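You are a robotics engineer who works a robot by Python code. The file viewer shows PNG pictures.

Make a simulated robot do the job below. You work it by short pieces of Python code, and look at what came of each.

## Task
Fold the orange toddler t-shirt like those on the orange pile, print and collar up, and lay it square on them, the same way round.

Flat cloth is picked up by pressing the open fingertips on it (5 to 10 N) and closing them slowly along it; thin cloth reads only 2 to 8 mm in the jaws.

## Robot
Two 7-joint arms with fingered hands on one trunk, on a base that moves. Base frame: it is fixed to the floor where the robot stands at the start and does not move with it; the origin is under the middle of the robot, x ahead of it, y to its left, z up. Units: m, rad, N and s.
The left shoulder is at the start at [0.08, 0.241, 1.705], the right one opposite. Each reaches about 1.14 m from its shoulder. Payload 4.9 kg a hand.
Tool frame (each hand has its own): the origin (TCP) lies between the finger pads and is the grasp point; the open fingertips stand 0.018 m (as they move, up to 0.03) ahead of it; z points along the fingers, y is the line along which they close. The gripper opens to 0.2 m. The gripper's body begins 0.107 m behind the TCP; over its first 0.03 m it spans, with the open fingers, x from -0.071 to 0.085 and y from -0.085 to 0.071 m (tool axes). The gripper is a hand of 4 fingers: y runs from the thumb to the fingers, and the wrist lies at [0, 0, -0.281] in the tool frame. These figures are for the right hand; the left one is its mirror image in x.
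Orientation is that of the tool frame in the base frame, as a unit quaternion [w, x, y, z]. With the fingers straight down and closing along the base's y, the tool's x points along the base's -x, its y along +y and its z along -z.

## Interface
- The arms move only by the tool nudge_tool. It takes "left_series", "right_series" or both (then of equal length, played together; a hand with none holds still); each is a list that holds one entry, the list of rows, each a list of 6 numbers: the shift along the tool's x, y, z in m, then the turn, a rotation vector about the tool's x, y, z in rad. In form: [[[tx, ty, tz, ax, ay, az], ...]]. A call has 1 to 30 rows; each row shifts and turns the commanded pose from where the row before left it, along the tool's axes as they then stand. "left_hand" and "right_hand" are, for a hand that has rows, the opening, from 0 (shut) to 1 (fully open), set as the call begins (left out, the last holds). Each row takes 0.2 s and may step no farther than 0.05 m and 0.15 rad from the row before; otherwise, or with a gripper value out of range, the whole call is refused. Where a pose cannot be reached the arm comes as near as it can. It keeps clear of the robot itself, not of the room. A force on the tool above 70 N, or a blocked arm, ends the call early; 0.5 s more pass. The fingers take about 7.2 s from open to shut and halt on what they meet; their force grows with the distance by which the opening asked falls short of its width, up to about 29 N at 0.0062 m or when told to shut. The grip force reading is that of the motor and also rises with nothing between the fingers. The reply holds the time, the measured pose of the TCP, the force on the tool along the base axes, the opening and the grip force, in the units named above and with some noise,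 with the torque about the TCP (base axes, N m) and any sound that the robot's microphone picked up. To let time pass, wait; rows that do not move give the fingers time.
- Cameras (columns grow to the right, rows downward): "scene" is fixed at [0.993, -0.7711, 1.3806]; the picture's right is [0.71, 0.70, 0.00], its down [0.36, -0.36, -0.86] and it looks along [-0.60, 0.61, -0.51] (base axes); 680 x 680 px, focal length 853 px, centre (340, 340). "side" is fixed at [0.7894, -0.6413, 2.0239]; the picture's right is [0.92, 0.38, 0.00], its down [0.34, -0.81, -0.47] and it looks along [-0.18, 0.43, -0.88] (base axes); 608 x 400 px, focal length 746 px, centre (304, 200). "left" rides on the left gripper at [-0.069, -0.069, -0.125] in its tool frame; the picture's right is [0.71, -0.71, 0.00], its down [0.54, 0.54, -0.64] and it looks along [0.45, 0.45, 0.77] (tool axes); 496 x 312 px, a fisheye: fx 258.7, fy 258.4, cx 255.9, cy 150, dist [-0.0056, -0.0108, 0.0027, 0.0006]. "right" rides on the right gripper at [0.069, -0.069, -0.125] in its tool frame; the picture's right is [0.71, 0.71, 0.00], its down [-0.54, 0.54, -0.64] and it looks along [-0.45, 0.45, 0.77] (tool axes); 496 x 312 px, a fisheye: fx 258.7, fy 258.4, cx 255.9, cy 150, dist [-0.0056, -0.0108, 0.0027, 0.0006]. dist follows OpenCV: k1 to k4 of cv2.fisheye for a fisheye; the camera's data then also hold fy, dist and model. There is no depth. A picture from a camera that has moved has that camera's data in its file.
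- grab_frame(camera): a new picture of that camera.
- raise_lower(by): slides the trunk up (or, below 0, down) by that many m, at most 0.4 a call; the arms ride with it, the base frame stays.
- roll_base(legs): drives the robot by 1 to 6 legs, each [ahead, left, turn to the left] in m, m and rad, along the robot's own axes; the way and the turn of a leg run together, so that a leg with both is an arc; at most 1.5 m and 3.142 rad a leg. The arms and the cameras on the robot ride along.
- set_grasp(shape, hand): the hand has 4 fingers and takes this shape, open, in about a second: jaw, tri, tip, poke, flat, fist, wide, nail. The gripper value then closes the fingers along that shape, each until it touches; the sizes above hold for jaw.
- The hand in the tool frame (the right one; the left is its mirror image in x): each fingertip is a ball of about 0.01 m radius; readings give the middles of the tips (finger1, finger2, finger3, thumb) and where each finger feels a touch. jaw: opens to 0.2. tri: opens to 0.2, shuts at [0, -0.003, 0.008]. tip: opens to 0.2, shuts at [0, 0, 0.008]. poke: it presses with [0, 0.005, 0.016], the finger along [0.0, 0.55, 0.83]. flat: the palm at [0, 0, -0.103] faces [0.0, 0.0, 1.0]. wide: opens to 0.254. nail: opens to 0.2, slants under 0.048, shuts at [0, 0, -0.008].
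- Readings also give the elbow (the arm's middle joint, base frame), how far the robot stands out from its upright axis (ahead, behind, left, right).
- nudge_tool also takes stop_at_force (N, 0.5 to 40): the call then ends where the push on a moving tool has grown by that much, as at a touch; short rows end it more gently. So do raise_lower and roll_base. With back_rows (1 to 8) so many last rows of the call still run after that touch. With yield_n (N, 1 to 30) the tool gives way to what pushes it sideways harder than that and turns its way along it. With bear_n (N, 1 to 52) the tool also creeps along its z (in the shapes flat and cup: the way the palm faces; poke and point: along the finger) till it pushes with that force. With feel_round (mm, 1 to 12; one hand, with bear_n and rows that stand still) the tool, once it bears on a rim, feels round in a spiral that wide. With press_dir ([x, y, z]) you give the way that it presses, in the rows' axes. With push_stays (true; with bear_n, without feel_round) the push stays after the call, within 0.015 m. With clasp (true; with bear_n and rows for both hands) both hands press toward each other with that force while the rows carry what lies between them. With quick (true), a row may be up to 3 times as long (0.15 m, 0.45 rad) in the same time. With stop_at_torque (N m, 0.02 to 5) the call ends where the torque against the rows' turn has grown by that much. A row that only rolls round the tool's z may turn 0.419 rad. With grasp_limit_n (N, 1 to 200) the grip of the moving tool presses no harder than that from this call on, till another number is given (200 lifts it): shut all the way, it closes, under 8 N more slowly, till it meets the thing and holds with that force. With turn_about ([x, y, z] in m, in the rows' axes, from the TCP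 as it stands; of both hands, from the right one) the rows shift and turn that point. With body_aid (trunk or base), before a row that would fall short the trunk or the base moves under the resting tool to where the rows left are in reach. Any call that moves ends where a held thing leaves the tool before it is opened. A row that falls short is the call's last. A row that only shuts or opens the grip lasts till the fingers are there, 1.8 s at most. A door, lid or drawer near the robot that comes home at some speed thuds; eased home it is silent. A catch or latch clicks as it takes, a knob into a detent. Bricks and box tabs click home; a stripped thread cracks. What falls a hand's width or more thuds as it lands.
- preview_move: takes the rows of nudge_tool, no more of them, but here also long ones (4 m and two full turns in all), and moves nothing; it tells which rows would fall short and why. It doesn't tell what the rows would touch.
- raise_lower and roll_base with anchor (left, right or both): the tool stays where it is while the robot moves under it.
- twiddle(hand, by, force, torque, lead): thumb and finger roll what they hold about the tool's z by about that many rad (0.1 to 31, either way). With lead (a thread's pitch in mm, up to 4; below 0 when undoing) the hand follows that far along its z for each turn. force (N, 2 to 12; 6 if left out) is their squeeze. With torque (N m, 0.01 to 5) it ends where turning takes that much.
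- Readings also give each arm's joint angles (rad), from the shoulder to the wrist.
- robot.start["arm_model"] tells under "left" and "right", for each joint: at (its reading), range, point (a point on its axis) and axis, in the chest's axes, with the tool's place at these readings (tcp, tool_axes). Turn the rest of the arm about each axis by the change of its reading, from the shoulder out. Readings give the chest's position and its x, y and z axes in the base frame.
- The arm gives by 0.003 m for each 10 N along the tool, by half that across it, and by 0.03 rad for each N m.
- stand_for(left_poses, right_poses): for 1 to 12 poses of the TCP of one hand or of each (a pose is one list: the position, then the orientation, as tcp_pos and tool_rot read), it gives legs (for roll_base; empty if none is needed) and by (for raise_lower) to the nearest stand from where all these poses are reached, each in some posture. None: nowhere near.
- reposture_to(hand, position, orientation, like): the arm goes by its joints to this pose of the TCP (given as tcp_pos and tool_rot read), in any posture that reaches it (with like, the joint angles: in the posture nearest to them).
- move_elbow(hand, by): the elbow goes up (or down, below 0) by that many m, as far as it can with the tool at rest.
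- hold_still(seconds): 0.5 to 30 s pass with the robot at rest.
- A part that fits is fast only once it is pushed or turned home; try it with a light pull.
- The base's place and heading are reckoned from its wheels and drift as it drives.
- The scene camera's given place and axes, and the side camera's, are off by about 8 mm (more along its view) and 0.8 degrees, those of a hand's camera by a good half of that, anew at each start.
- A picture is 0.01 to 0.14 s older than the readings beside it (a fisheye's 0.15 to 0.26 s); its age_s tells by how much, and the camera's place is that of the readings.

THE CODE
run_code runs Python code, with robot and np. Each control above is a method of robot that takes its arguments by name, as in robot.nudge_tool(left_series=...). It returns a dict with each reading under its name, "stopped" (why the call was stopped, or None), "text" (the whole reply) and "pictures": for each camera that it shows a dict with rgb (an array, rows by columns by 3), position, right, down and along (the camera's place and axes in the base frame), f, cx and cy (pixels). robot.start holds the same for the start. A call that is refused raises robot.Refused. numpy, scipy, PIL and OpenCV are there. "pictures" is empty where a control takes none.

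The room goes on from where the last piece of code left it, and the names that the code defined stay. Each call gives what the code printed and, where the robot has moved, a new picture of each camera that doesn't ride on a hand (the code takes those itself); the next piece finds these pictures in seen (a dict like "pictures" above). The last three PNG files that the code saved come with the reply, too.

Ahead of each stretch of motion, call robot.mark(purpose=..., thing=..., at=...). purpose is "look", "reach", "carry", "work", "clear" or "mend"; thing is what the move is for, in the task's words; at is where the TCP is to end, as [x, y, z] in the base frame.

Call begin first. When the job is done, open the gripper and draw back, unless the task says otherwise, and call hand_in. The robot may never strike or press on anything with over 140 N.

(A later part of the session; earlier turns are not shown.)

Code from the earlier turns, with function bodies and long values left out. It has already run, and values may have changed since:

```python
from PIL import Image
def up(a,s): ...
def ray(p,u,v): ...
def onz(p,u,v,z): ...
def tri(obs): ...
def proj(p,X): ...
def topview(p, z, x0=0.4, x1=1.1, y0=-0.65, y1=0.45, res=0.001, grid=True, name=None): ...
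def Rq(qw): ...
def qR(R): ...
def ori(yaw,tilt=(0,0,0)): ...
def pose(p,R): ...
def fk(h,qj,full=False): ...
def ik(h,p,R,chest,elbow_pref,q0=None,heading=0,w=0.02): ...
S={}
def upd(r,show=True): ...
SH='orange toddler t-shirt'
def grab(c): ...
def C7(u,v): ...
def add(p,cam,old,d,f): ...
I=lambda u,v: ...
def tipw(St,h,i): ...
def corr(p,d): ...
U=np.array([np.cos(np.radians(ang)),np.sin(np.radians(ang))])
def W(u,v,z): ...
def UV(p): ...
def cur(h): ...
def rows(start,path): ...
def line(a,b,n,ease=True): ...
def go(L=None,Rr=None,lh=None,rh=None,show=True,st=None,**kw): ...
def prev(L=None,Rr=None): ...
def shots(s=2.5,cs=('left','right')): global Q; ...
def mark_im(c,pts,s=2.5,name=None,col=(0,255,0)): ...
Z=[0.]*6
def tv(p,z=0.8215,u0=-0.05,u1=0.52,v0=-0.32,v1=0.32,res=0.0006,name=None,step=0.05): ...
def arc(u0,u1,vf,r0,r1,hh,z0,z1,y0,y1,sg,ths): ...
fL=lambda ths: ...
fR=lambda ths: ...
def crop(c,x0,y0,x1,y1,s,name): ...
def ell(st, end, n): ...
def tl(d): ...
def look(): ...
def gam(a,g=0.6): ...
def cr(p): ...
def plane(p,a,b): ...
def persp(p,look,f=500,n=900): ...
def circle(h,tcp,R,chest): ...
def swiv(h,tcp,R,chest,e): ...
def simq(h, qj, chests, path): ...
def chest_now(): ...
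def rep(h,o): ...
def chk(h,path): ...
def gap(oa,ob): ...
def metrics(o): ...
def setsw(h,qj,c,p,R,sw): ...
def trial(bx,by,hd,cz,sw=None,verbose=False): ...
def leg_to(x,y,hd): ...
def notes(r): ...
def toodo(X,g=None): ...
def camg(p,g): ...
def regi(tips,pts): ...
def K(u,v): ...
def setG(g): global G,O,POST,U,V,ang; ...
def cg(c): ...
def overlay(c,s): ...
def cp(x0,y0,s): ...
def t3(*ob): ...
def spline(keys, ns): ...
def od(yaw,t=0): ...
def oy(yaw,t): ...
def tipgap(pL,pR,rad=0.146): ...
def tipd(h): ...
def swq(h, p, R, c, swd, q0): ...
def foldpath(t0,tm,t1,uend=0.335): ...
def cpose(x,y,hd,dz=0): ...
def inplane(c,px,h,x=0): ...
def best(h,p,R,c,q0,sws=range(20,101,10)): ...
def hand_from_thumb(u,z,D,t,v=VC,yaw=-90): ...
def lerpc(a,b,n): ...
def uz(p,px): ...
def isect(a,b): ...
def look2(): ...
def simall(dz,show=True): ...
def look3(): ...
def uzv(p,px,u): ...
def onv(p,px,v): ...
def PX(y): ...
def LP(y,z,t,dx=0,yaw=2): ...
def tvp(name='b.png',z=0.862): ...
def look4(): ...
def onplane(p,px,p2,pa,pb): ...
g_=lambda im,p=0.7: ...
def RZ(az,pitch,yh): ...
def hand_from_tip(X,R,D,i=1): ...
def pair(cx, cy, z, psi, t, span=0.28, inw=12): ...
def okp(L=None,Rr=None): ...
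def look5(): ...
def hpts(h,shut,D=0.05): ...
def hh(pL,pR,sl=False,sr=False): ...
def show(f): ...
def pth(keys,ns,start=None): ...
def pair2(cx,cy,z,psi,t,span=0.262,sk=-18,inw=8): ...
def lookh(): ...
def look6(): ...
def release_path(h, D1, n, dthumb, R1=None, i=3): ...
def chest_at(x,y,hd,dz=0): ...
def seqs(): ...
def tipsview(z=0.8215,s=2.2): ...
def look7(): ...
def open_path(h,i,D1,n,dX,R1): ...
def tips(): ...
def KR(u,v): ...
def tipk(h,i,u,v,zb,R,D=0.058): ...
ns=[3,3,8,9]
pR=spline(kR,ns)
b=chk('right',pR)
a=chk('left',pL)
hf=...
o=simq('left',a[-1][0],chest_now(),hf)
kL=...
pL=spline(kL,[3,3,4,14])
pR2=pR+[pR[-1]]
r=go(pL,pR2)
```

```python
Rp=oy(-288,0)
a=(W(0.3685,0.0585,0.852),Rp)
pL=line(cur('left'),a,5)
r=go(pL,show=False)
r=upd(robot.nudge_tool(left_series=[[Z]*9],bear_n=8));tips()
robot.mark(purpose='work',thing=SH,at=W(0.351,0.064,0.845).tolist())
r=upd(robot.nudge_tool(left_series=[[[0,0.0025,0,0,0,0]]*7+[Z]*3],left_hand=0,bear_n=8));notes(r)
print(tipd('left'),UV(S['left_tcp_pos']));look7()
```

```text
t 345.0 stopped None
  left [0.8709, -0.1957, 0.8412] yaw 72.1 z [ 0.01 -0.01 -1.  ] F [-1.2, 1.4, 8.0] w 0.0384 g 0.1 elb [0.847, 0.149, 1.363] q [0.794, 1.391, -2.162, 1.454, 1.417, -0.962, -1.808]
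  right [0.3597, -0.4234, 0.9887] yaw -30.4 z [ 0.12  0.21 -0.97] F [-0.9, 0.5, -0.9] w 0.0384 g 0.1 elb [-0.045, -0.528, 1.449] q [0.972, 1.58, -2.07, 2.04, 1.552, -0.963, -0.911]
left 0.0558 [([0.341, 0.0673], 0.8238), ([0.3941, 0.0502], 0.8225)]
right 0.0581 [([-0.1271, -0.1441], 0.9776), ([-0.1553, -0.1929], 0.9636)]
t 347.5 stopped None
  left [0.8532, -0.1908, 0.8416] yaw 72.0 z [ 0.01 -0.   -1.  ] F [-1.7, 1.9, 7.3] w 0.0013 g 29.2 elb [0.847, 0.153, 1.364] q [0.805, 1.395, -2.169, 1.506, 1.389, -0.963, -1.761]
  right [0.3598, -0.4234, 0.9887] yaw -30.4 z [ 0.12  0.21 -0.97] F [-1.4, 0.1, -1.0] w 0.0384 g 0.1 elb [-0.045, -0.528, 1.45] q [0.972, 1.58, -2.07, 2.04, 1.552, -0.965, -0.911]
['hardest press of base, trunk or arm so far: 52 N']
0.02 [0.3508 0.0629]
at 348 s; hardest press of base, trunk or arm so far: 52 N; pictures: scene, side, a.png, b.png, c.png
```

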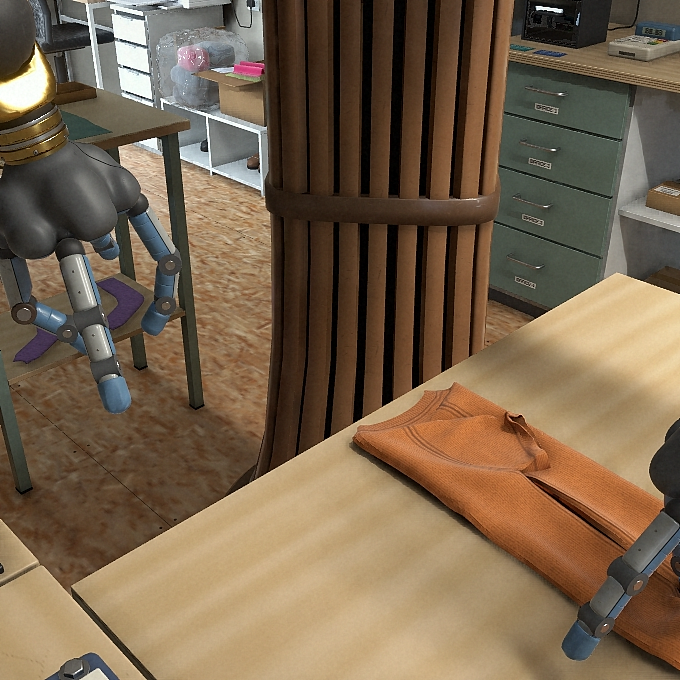

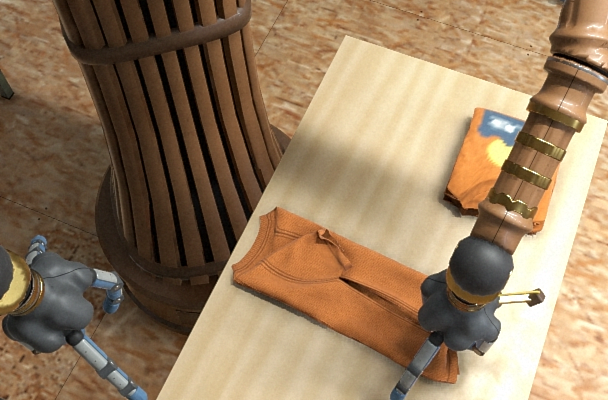

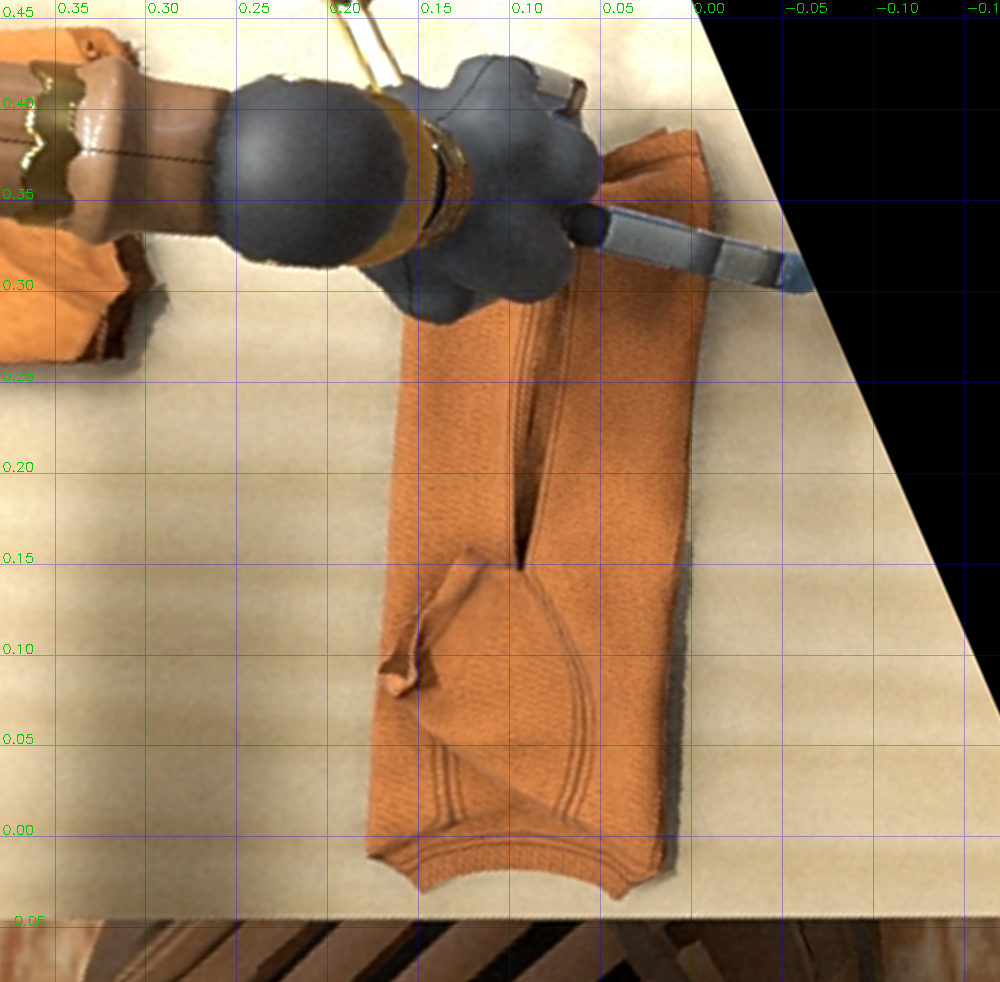

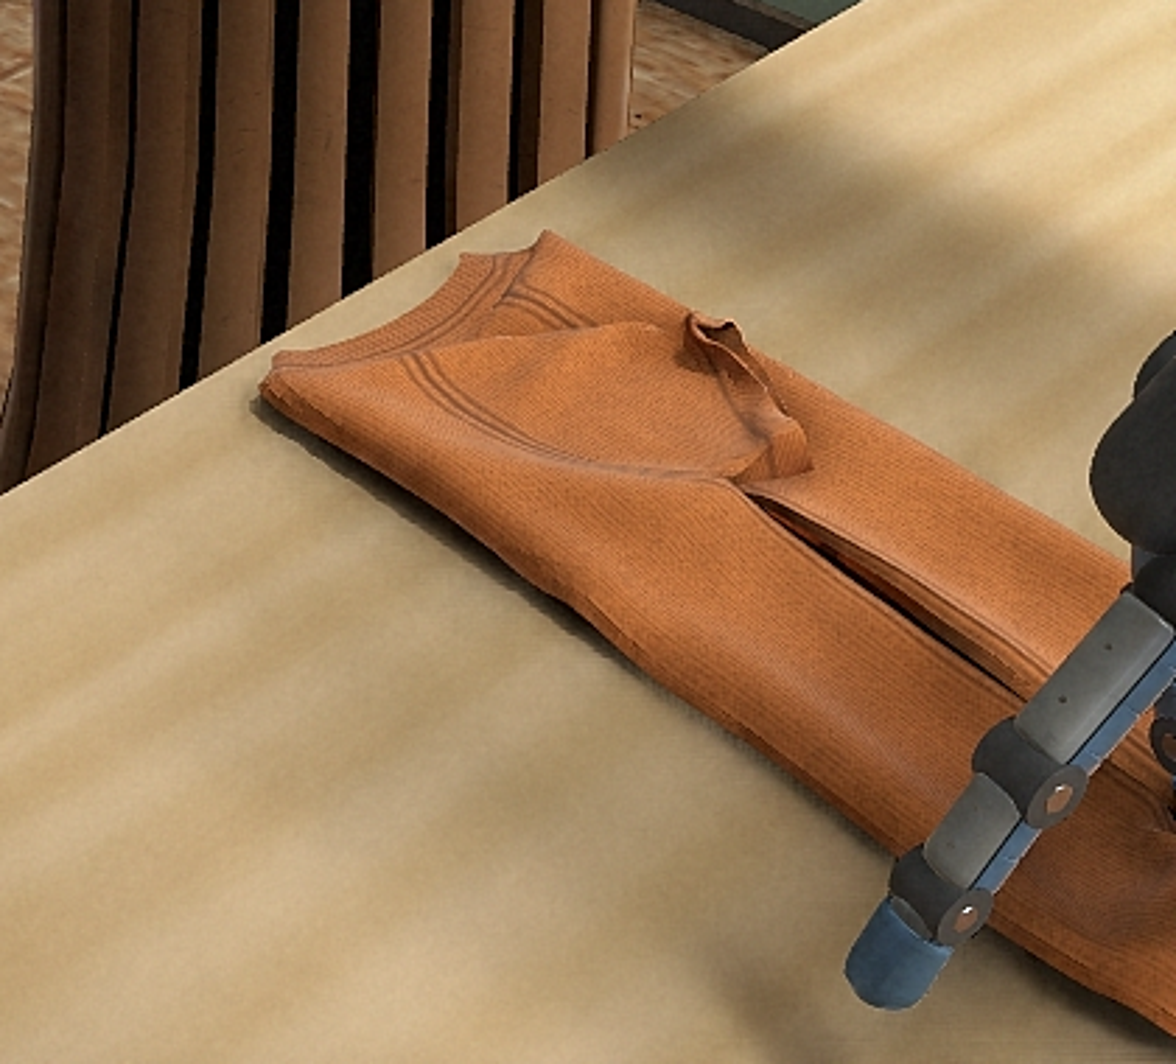

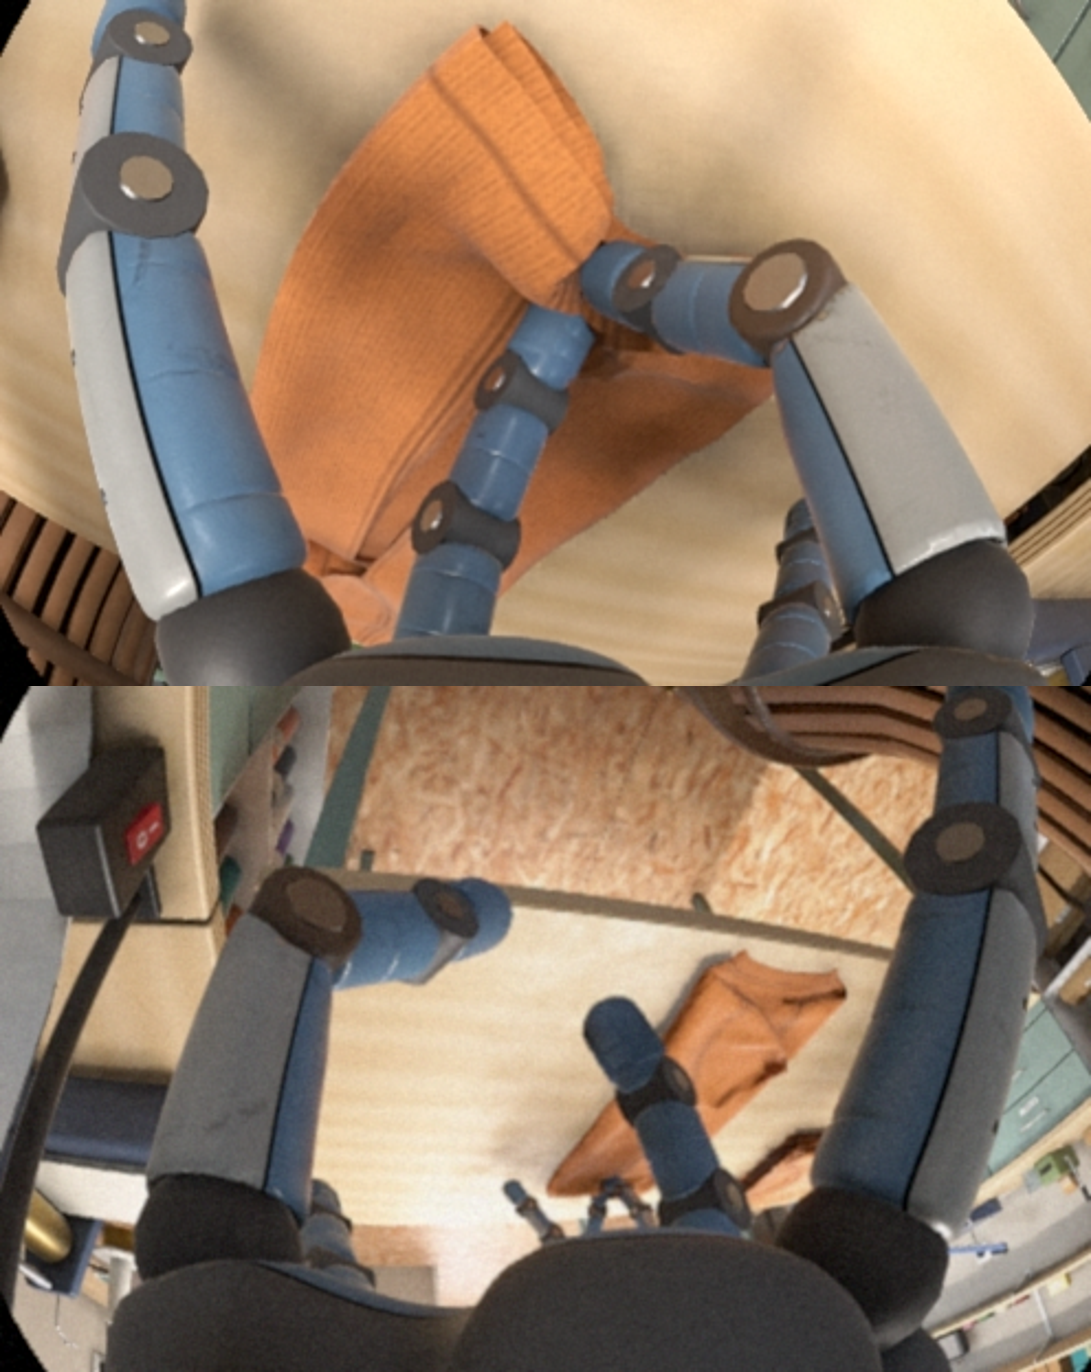

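```python
kL=[cur('left'),(W(0.308,0.0665,0.938),oy(-284,-2)),(W(0.185,0.076,0.985),oy(-275,-14)),(W(0.105,0.082,0.968),oy(-269,-25))]
pL=spline(kL,[8,8,6]);chk('left',pL);okp(pL)
robot.mark(purpose='work',thing=SH,at=W(0.018,0.089,0.87).tolist())
r=go(pL);notes(r);print(tipd('left'));look7()
```

```text
left end q [ 0.48  1.48 -2.16  2.19  0.96 -1.56 -0.38] elbow [0.811 0.015 1.403] post 0.457 min y 0.015 min z 1.361 |j6| 1.56 j4 1.49..2.20 j1 0.48..0.84 j3 2.17 j7 1.77 err 0.000
t 353.1 stopped None
  left [0.6091, -0.1697, 0.9648] yaw 90.9 z [ 0.42  0.01 -0.91] F [-2.5, 0.8, -1.0] w 0.0013 g 29.0 elb [0.812, 0.021, 1.4] q [0.492, 1.475, -2.164, 2.206, 0.939, -1.573, -0.374]
  right [0.3593, -0.424, 0.9885] yaw -30.4 z [ 0.12  0.21 -0.97] F [-0.8, -0.4, -0.4] w 0.0384 g 0.0 elb [-0.045, -0.528, 1.45] q [0.972, 1.58, -2.07, 2.04, 1.552, -0.963, -0.909]
['hardest press of base, trunk or arm so far: 52 N']
0.0204
at 353 s; hardest press of base, trunk or arm so far: 52 N; pictures: scene, side, a.png, b.png, c.png
```

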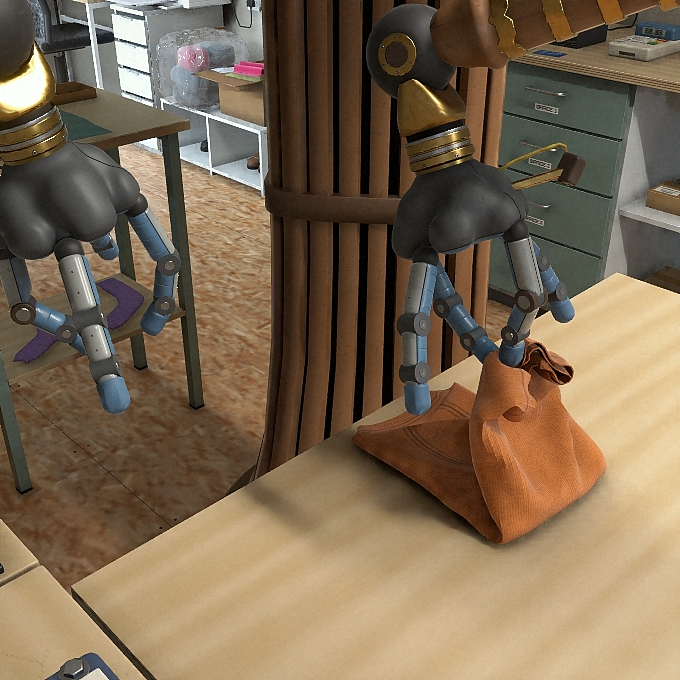

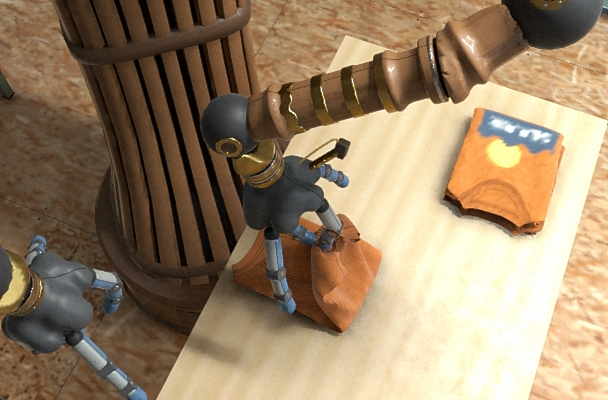

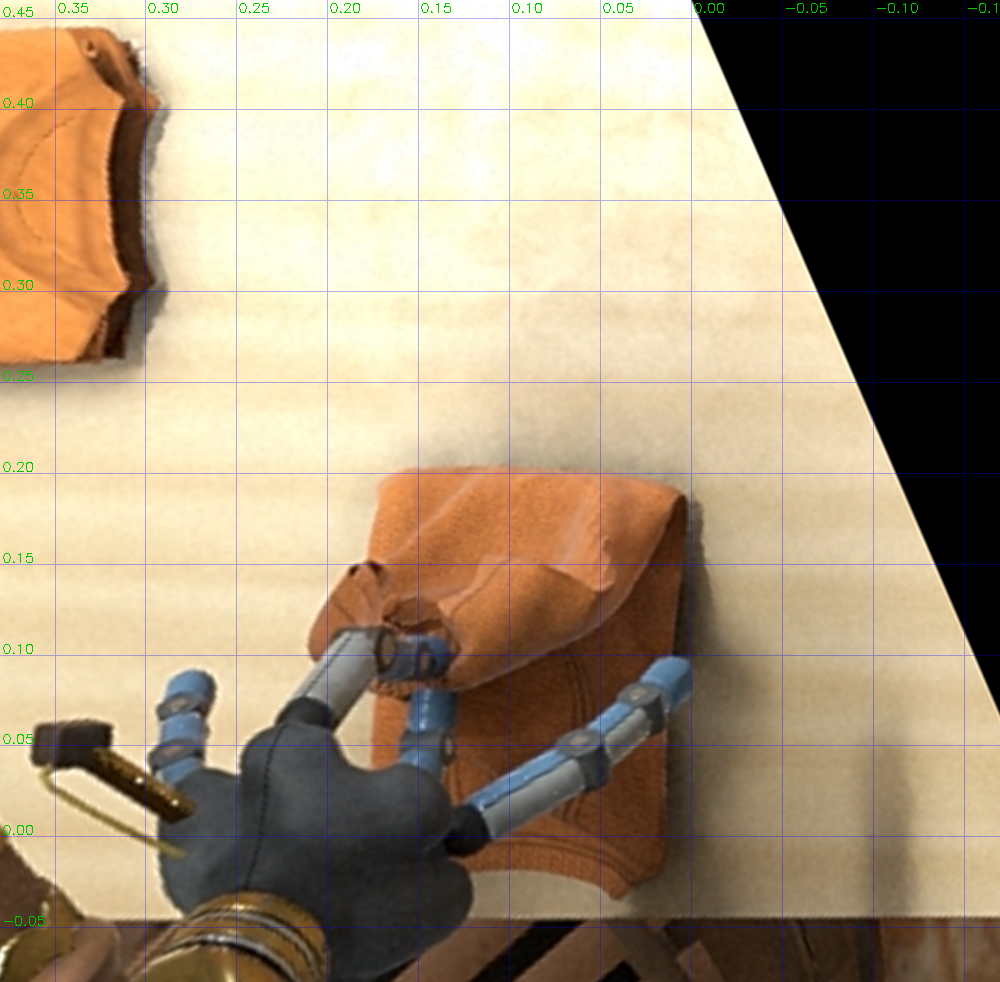

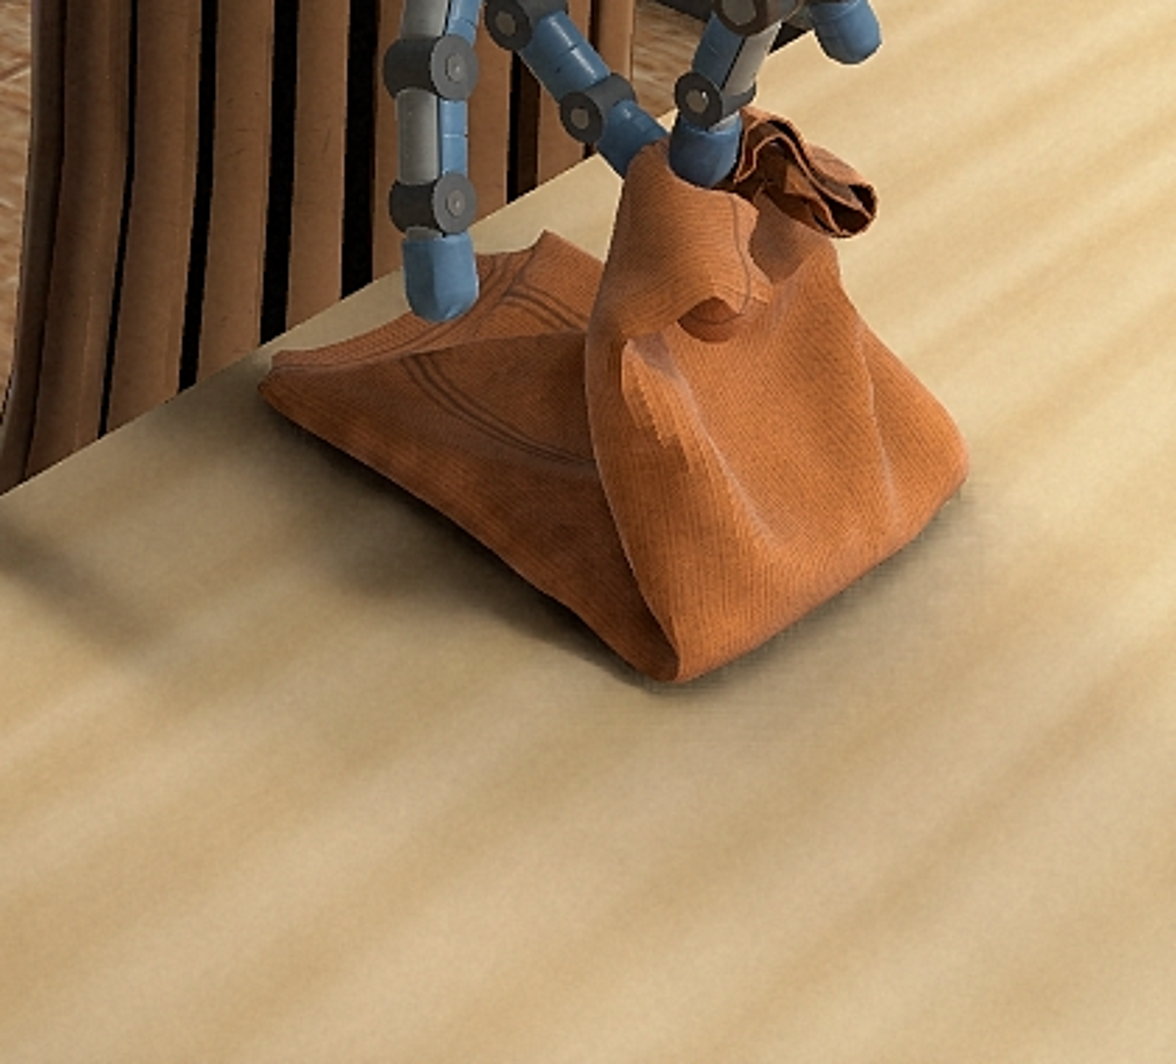

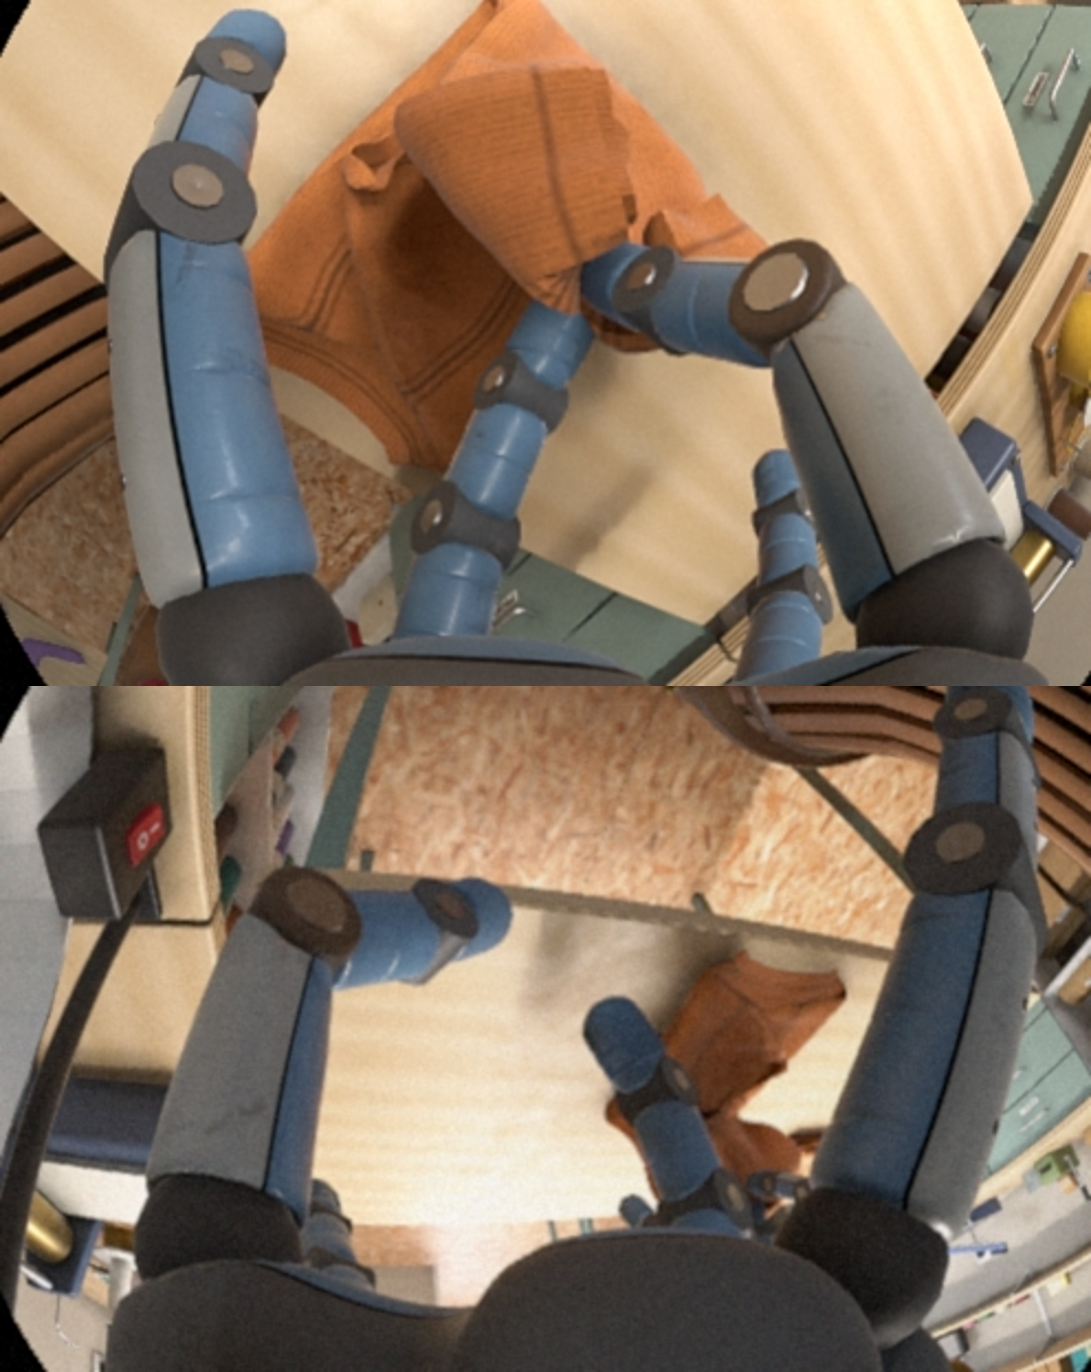

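```python
kL=[cur('left'),(W(0.050,0.086,0.922),oy(-266,-33)),(W(0.018,0.089,0.870),oy(-264,-39))]
pL=spline(kL,[5,6]);chk('left',pL);okp(pL)
r=go(pL);notes(r);print(tipd('left'))
def look8():
    shots(cs=())
    tv(Q['side'],z=0.83,u0=-0.12,u1=0.25,v0=-0.07,v1=0.27,res=0.00035,name='a.png')
    crop('scene',300,320,640,600,3.6,'b.png')
    Image.fromarray(np.vstack([np.array(up(g_(Q[c]['rgb'],0.9),2.2)) for c in('left','right')])).save('c.png')
look8()
```

```text
left end q [ 0.13  1.21 -2.25  1.94  0.88 -1.81 -0.08] elbow [ 0.696 -0.082  1.284] post 0.451 min y -0.082 min z 1.284 |j6| 1.81 j4 1.94..2.19 j1 0.13..0.49 j3 2.25 j7 0.38 err 0.000
t 356.2 stopped None
  left [0.5203, -0.1634, 0.8696] yaw 95.8 z [ 0.63  0.06 -0.78] F [-1.2, 1.3, 0.0] w 0.0013 g 29.0 elb [0.696, -0.079, 1.284] q [0.141, 1.21, -2.253, 1.953, 0.869, -1.822, -0.07]
  right [0.3592, -0.4241, 0.9885] yaw -30.4 z [ 0.12  0.21 -0.97] F [-0.6, -0.5, -0.2] w 0.0384 g 0.1 elb [-0.044, -0.528, 1.45] q [0.97, 1.58, -2.07, 2.04, 1.55, -0.965, -0.908]
['hardest press of base, trunk or arm so far: 52 N']
0.021
at 356 s; hardest press of base, trunk or arm so far: 52 N; pictures: scene, side, a.png, b.png, c.png
```

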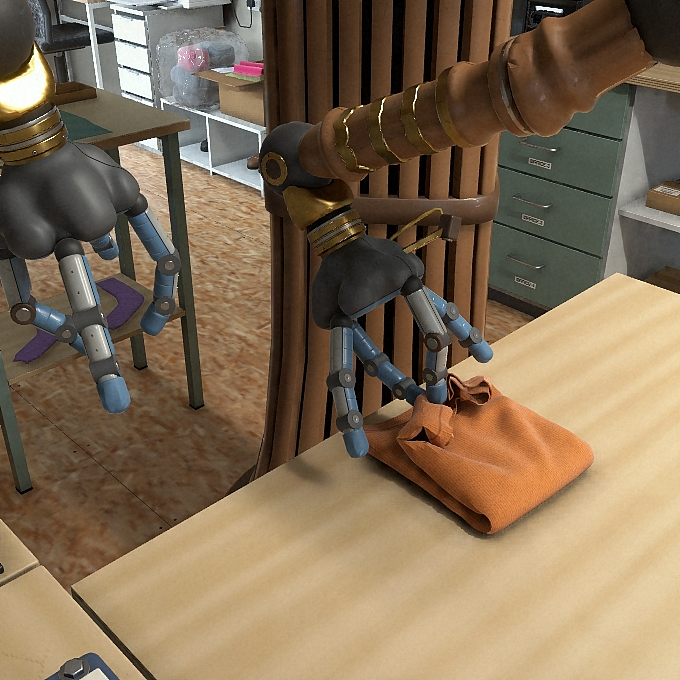

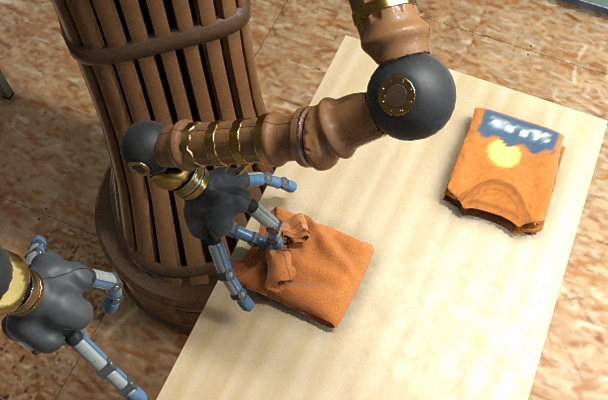

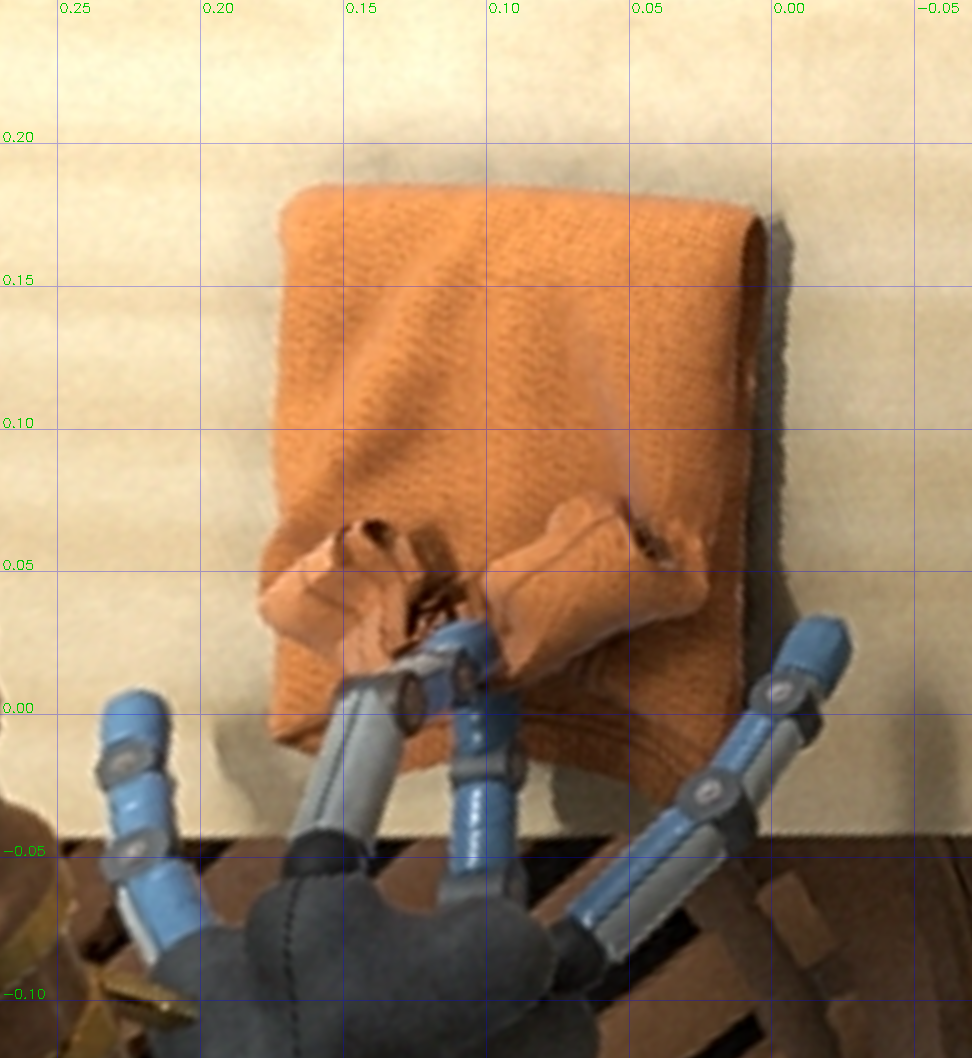

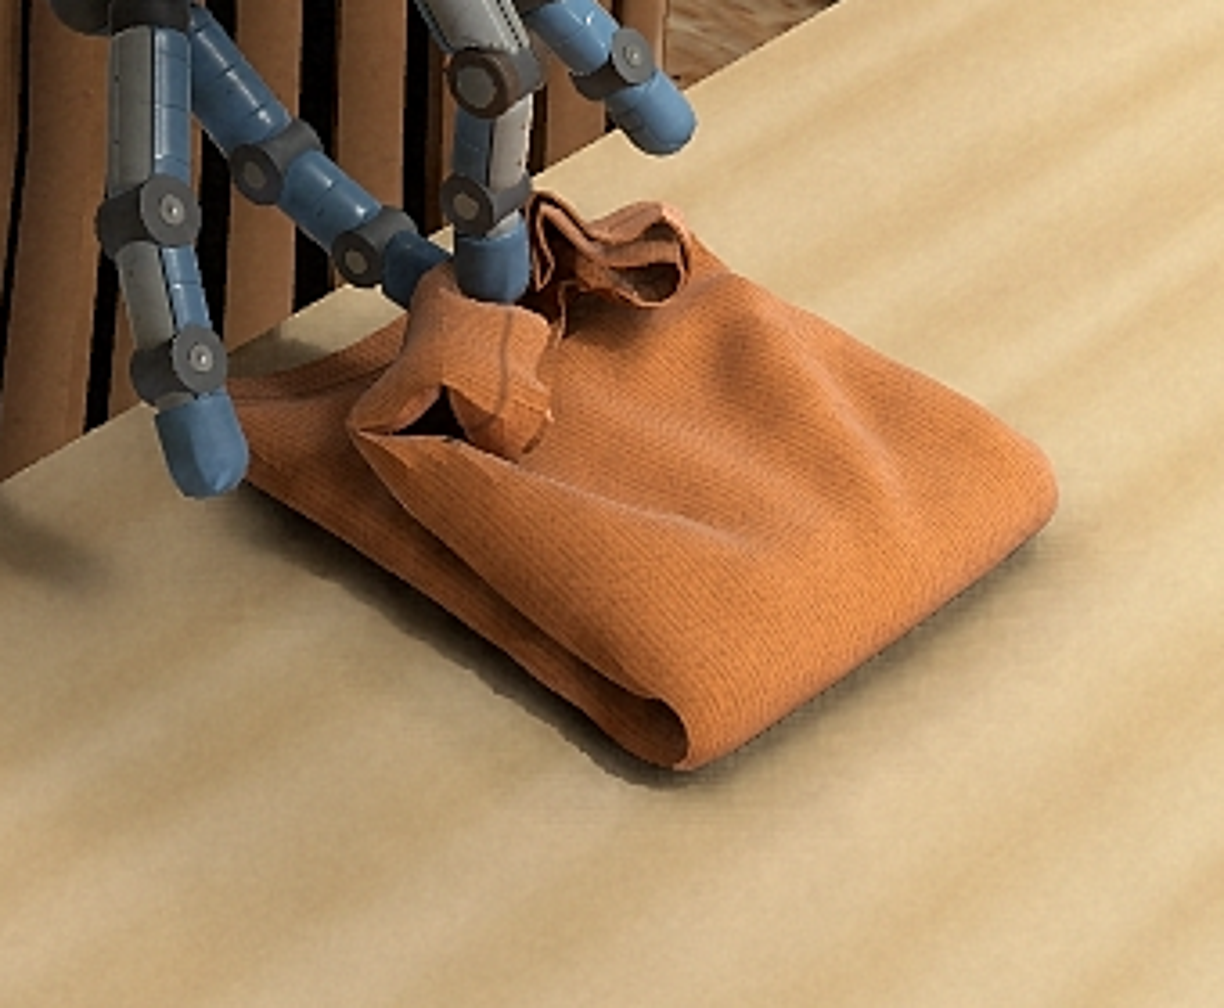

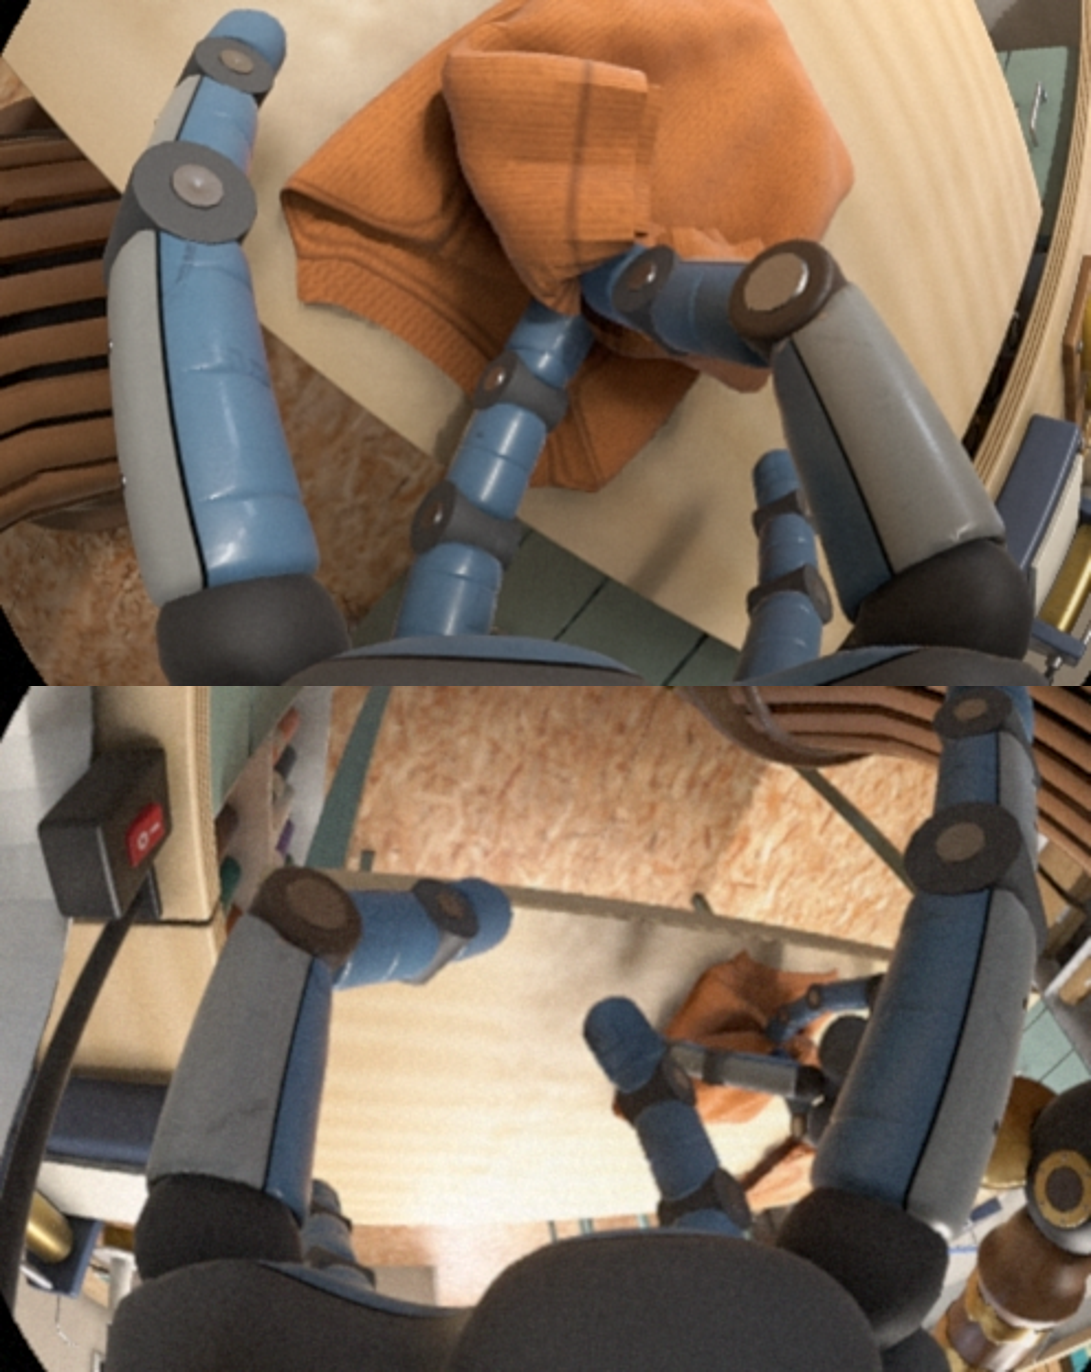

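```python
p0=cur('left')
pL=open_path('left',3,0.058,7,np.r_[-U*0.004,0.002],oy(-264,-14))
print([round(float((p+R.apply([0,min(0.021+0.0056*(k+1),0.058)/2,0.008]))[2]-0.01),4) for k,(p,R) in enumerate(pL)])
pL+=spline([pL[-1],(W(0.015,0.088,0.915),oy(-252,-10)),(W(0.085,0.087,0.925),oy(-200,-2)),(W(0.105,0.086,0.905),oy(-184,0))],[4,8,4])
chk('left',pL);okp(pL);print(min(hh(pL,[cur('right')]*len(pL))))
robot.mark(purpose='work',thing=SH,at=W(0.0,0.09,0.86).tolist())
r=go(pL,lh=0.36);notes(r);look8();tips()
```

```text
[0.848, 0.8467, 0.8461, 0.8462, 0.8469, 0.8484, 0.8512]
left end q [ 0.9   1.1  -1.98  2.06  0.97 -1.47  0.52] elbow [0.809 0.19  1.25 ] post 0.448 min y -0.081 min z 1.250 |j6| 1.82 j4 1.94..2.14 j1 0.14..0.90 j3 2.25 j7 0.52 err 0.000
0.139
t 361.5 stopped None
  left [0.608, -0.1678, 0.9046] yaw 176.0 z [-0.01 -0.   -1.  ] F [-0.8, -2.5, 1.2] w 0.0749 g 0.1 elb [0.808, 0.194, 1.25] q [0.909, 1.105, -1.979, 2.072, 0.967, -1.47, 0.529]
  right [0.3598, -0.4236, 0.9887] yaw -30.4 z [ 0.12  0.21 -0.97] F [-0.4, -0.5, -0.2] w 0.0384 g 0.1 elb [-0.045, -0.528, 1.45] q [0.972, 1.58, -2.07, 2.04, 1.552, -0.963, -0.911]
['hardest press of base, trunk or arm so far: 52 N']
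left 0.0928 [([0.1031, 0.0393], 0.8861), ([0.1077, 0.132], 0.8865)]
right 0.0581 [([-0.127, -0.1443], 0.9776), ([-0.1552, -0.1931], 0.9636)]
at 361 s; hardest press of base, trunk or arm so far: 52 N; pictures: scene, side, a.png, b.png, c.png
```

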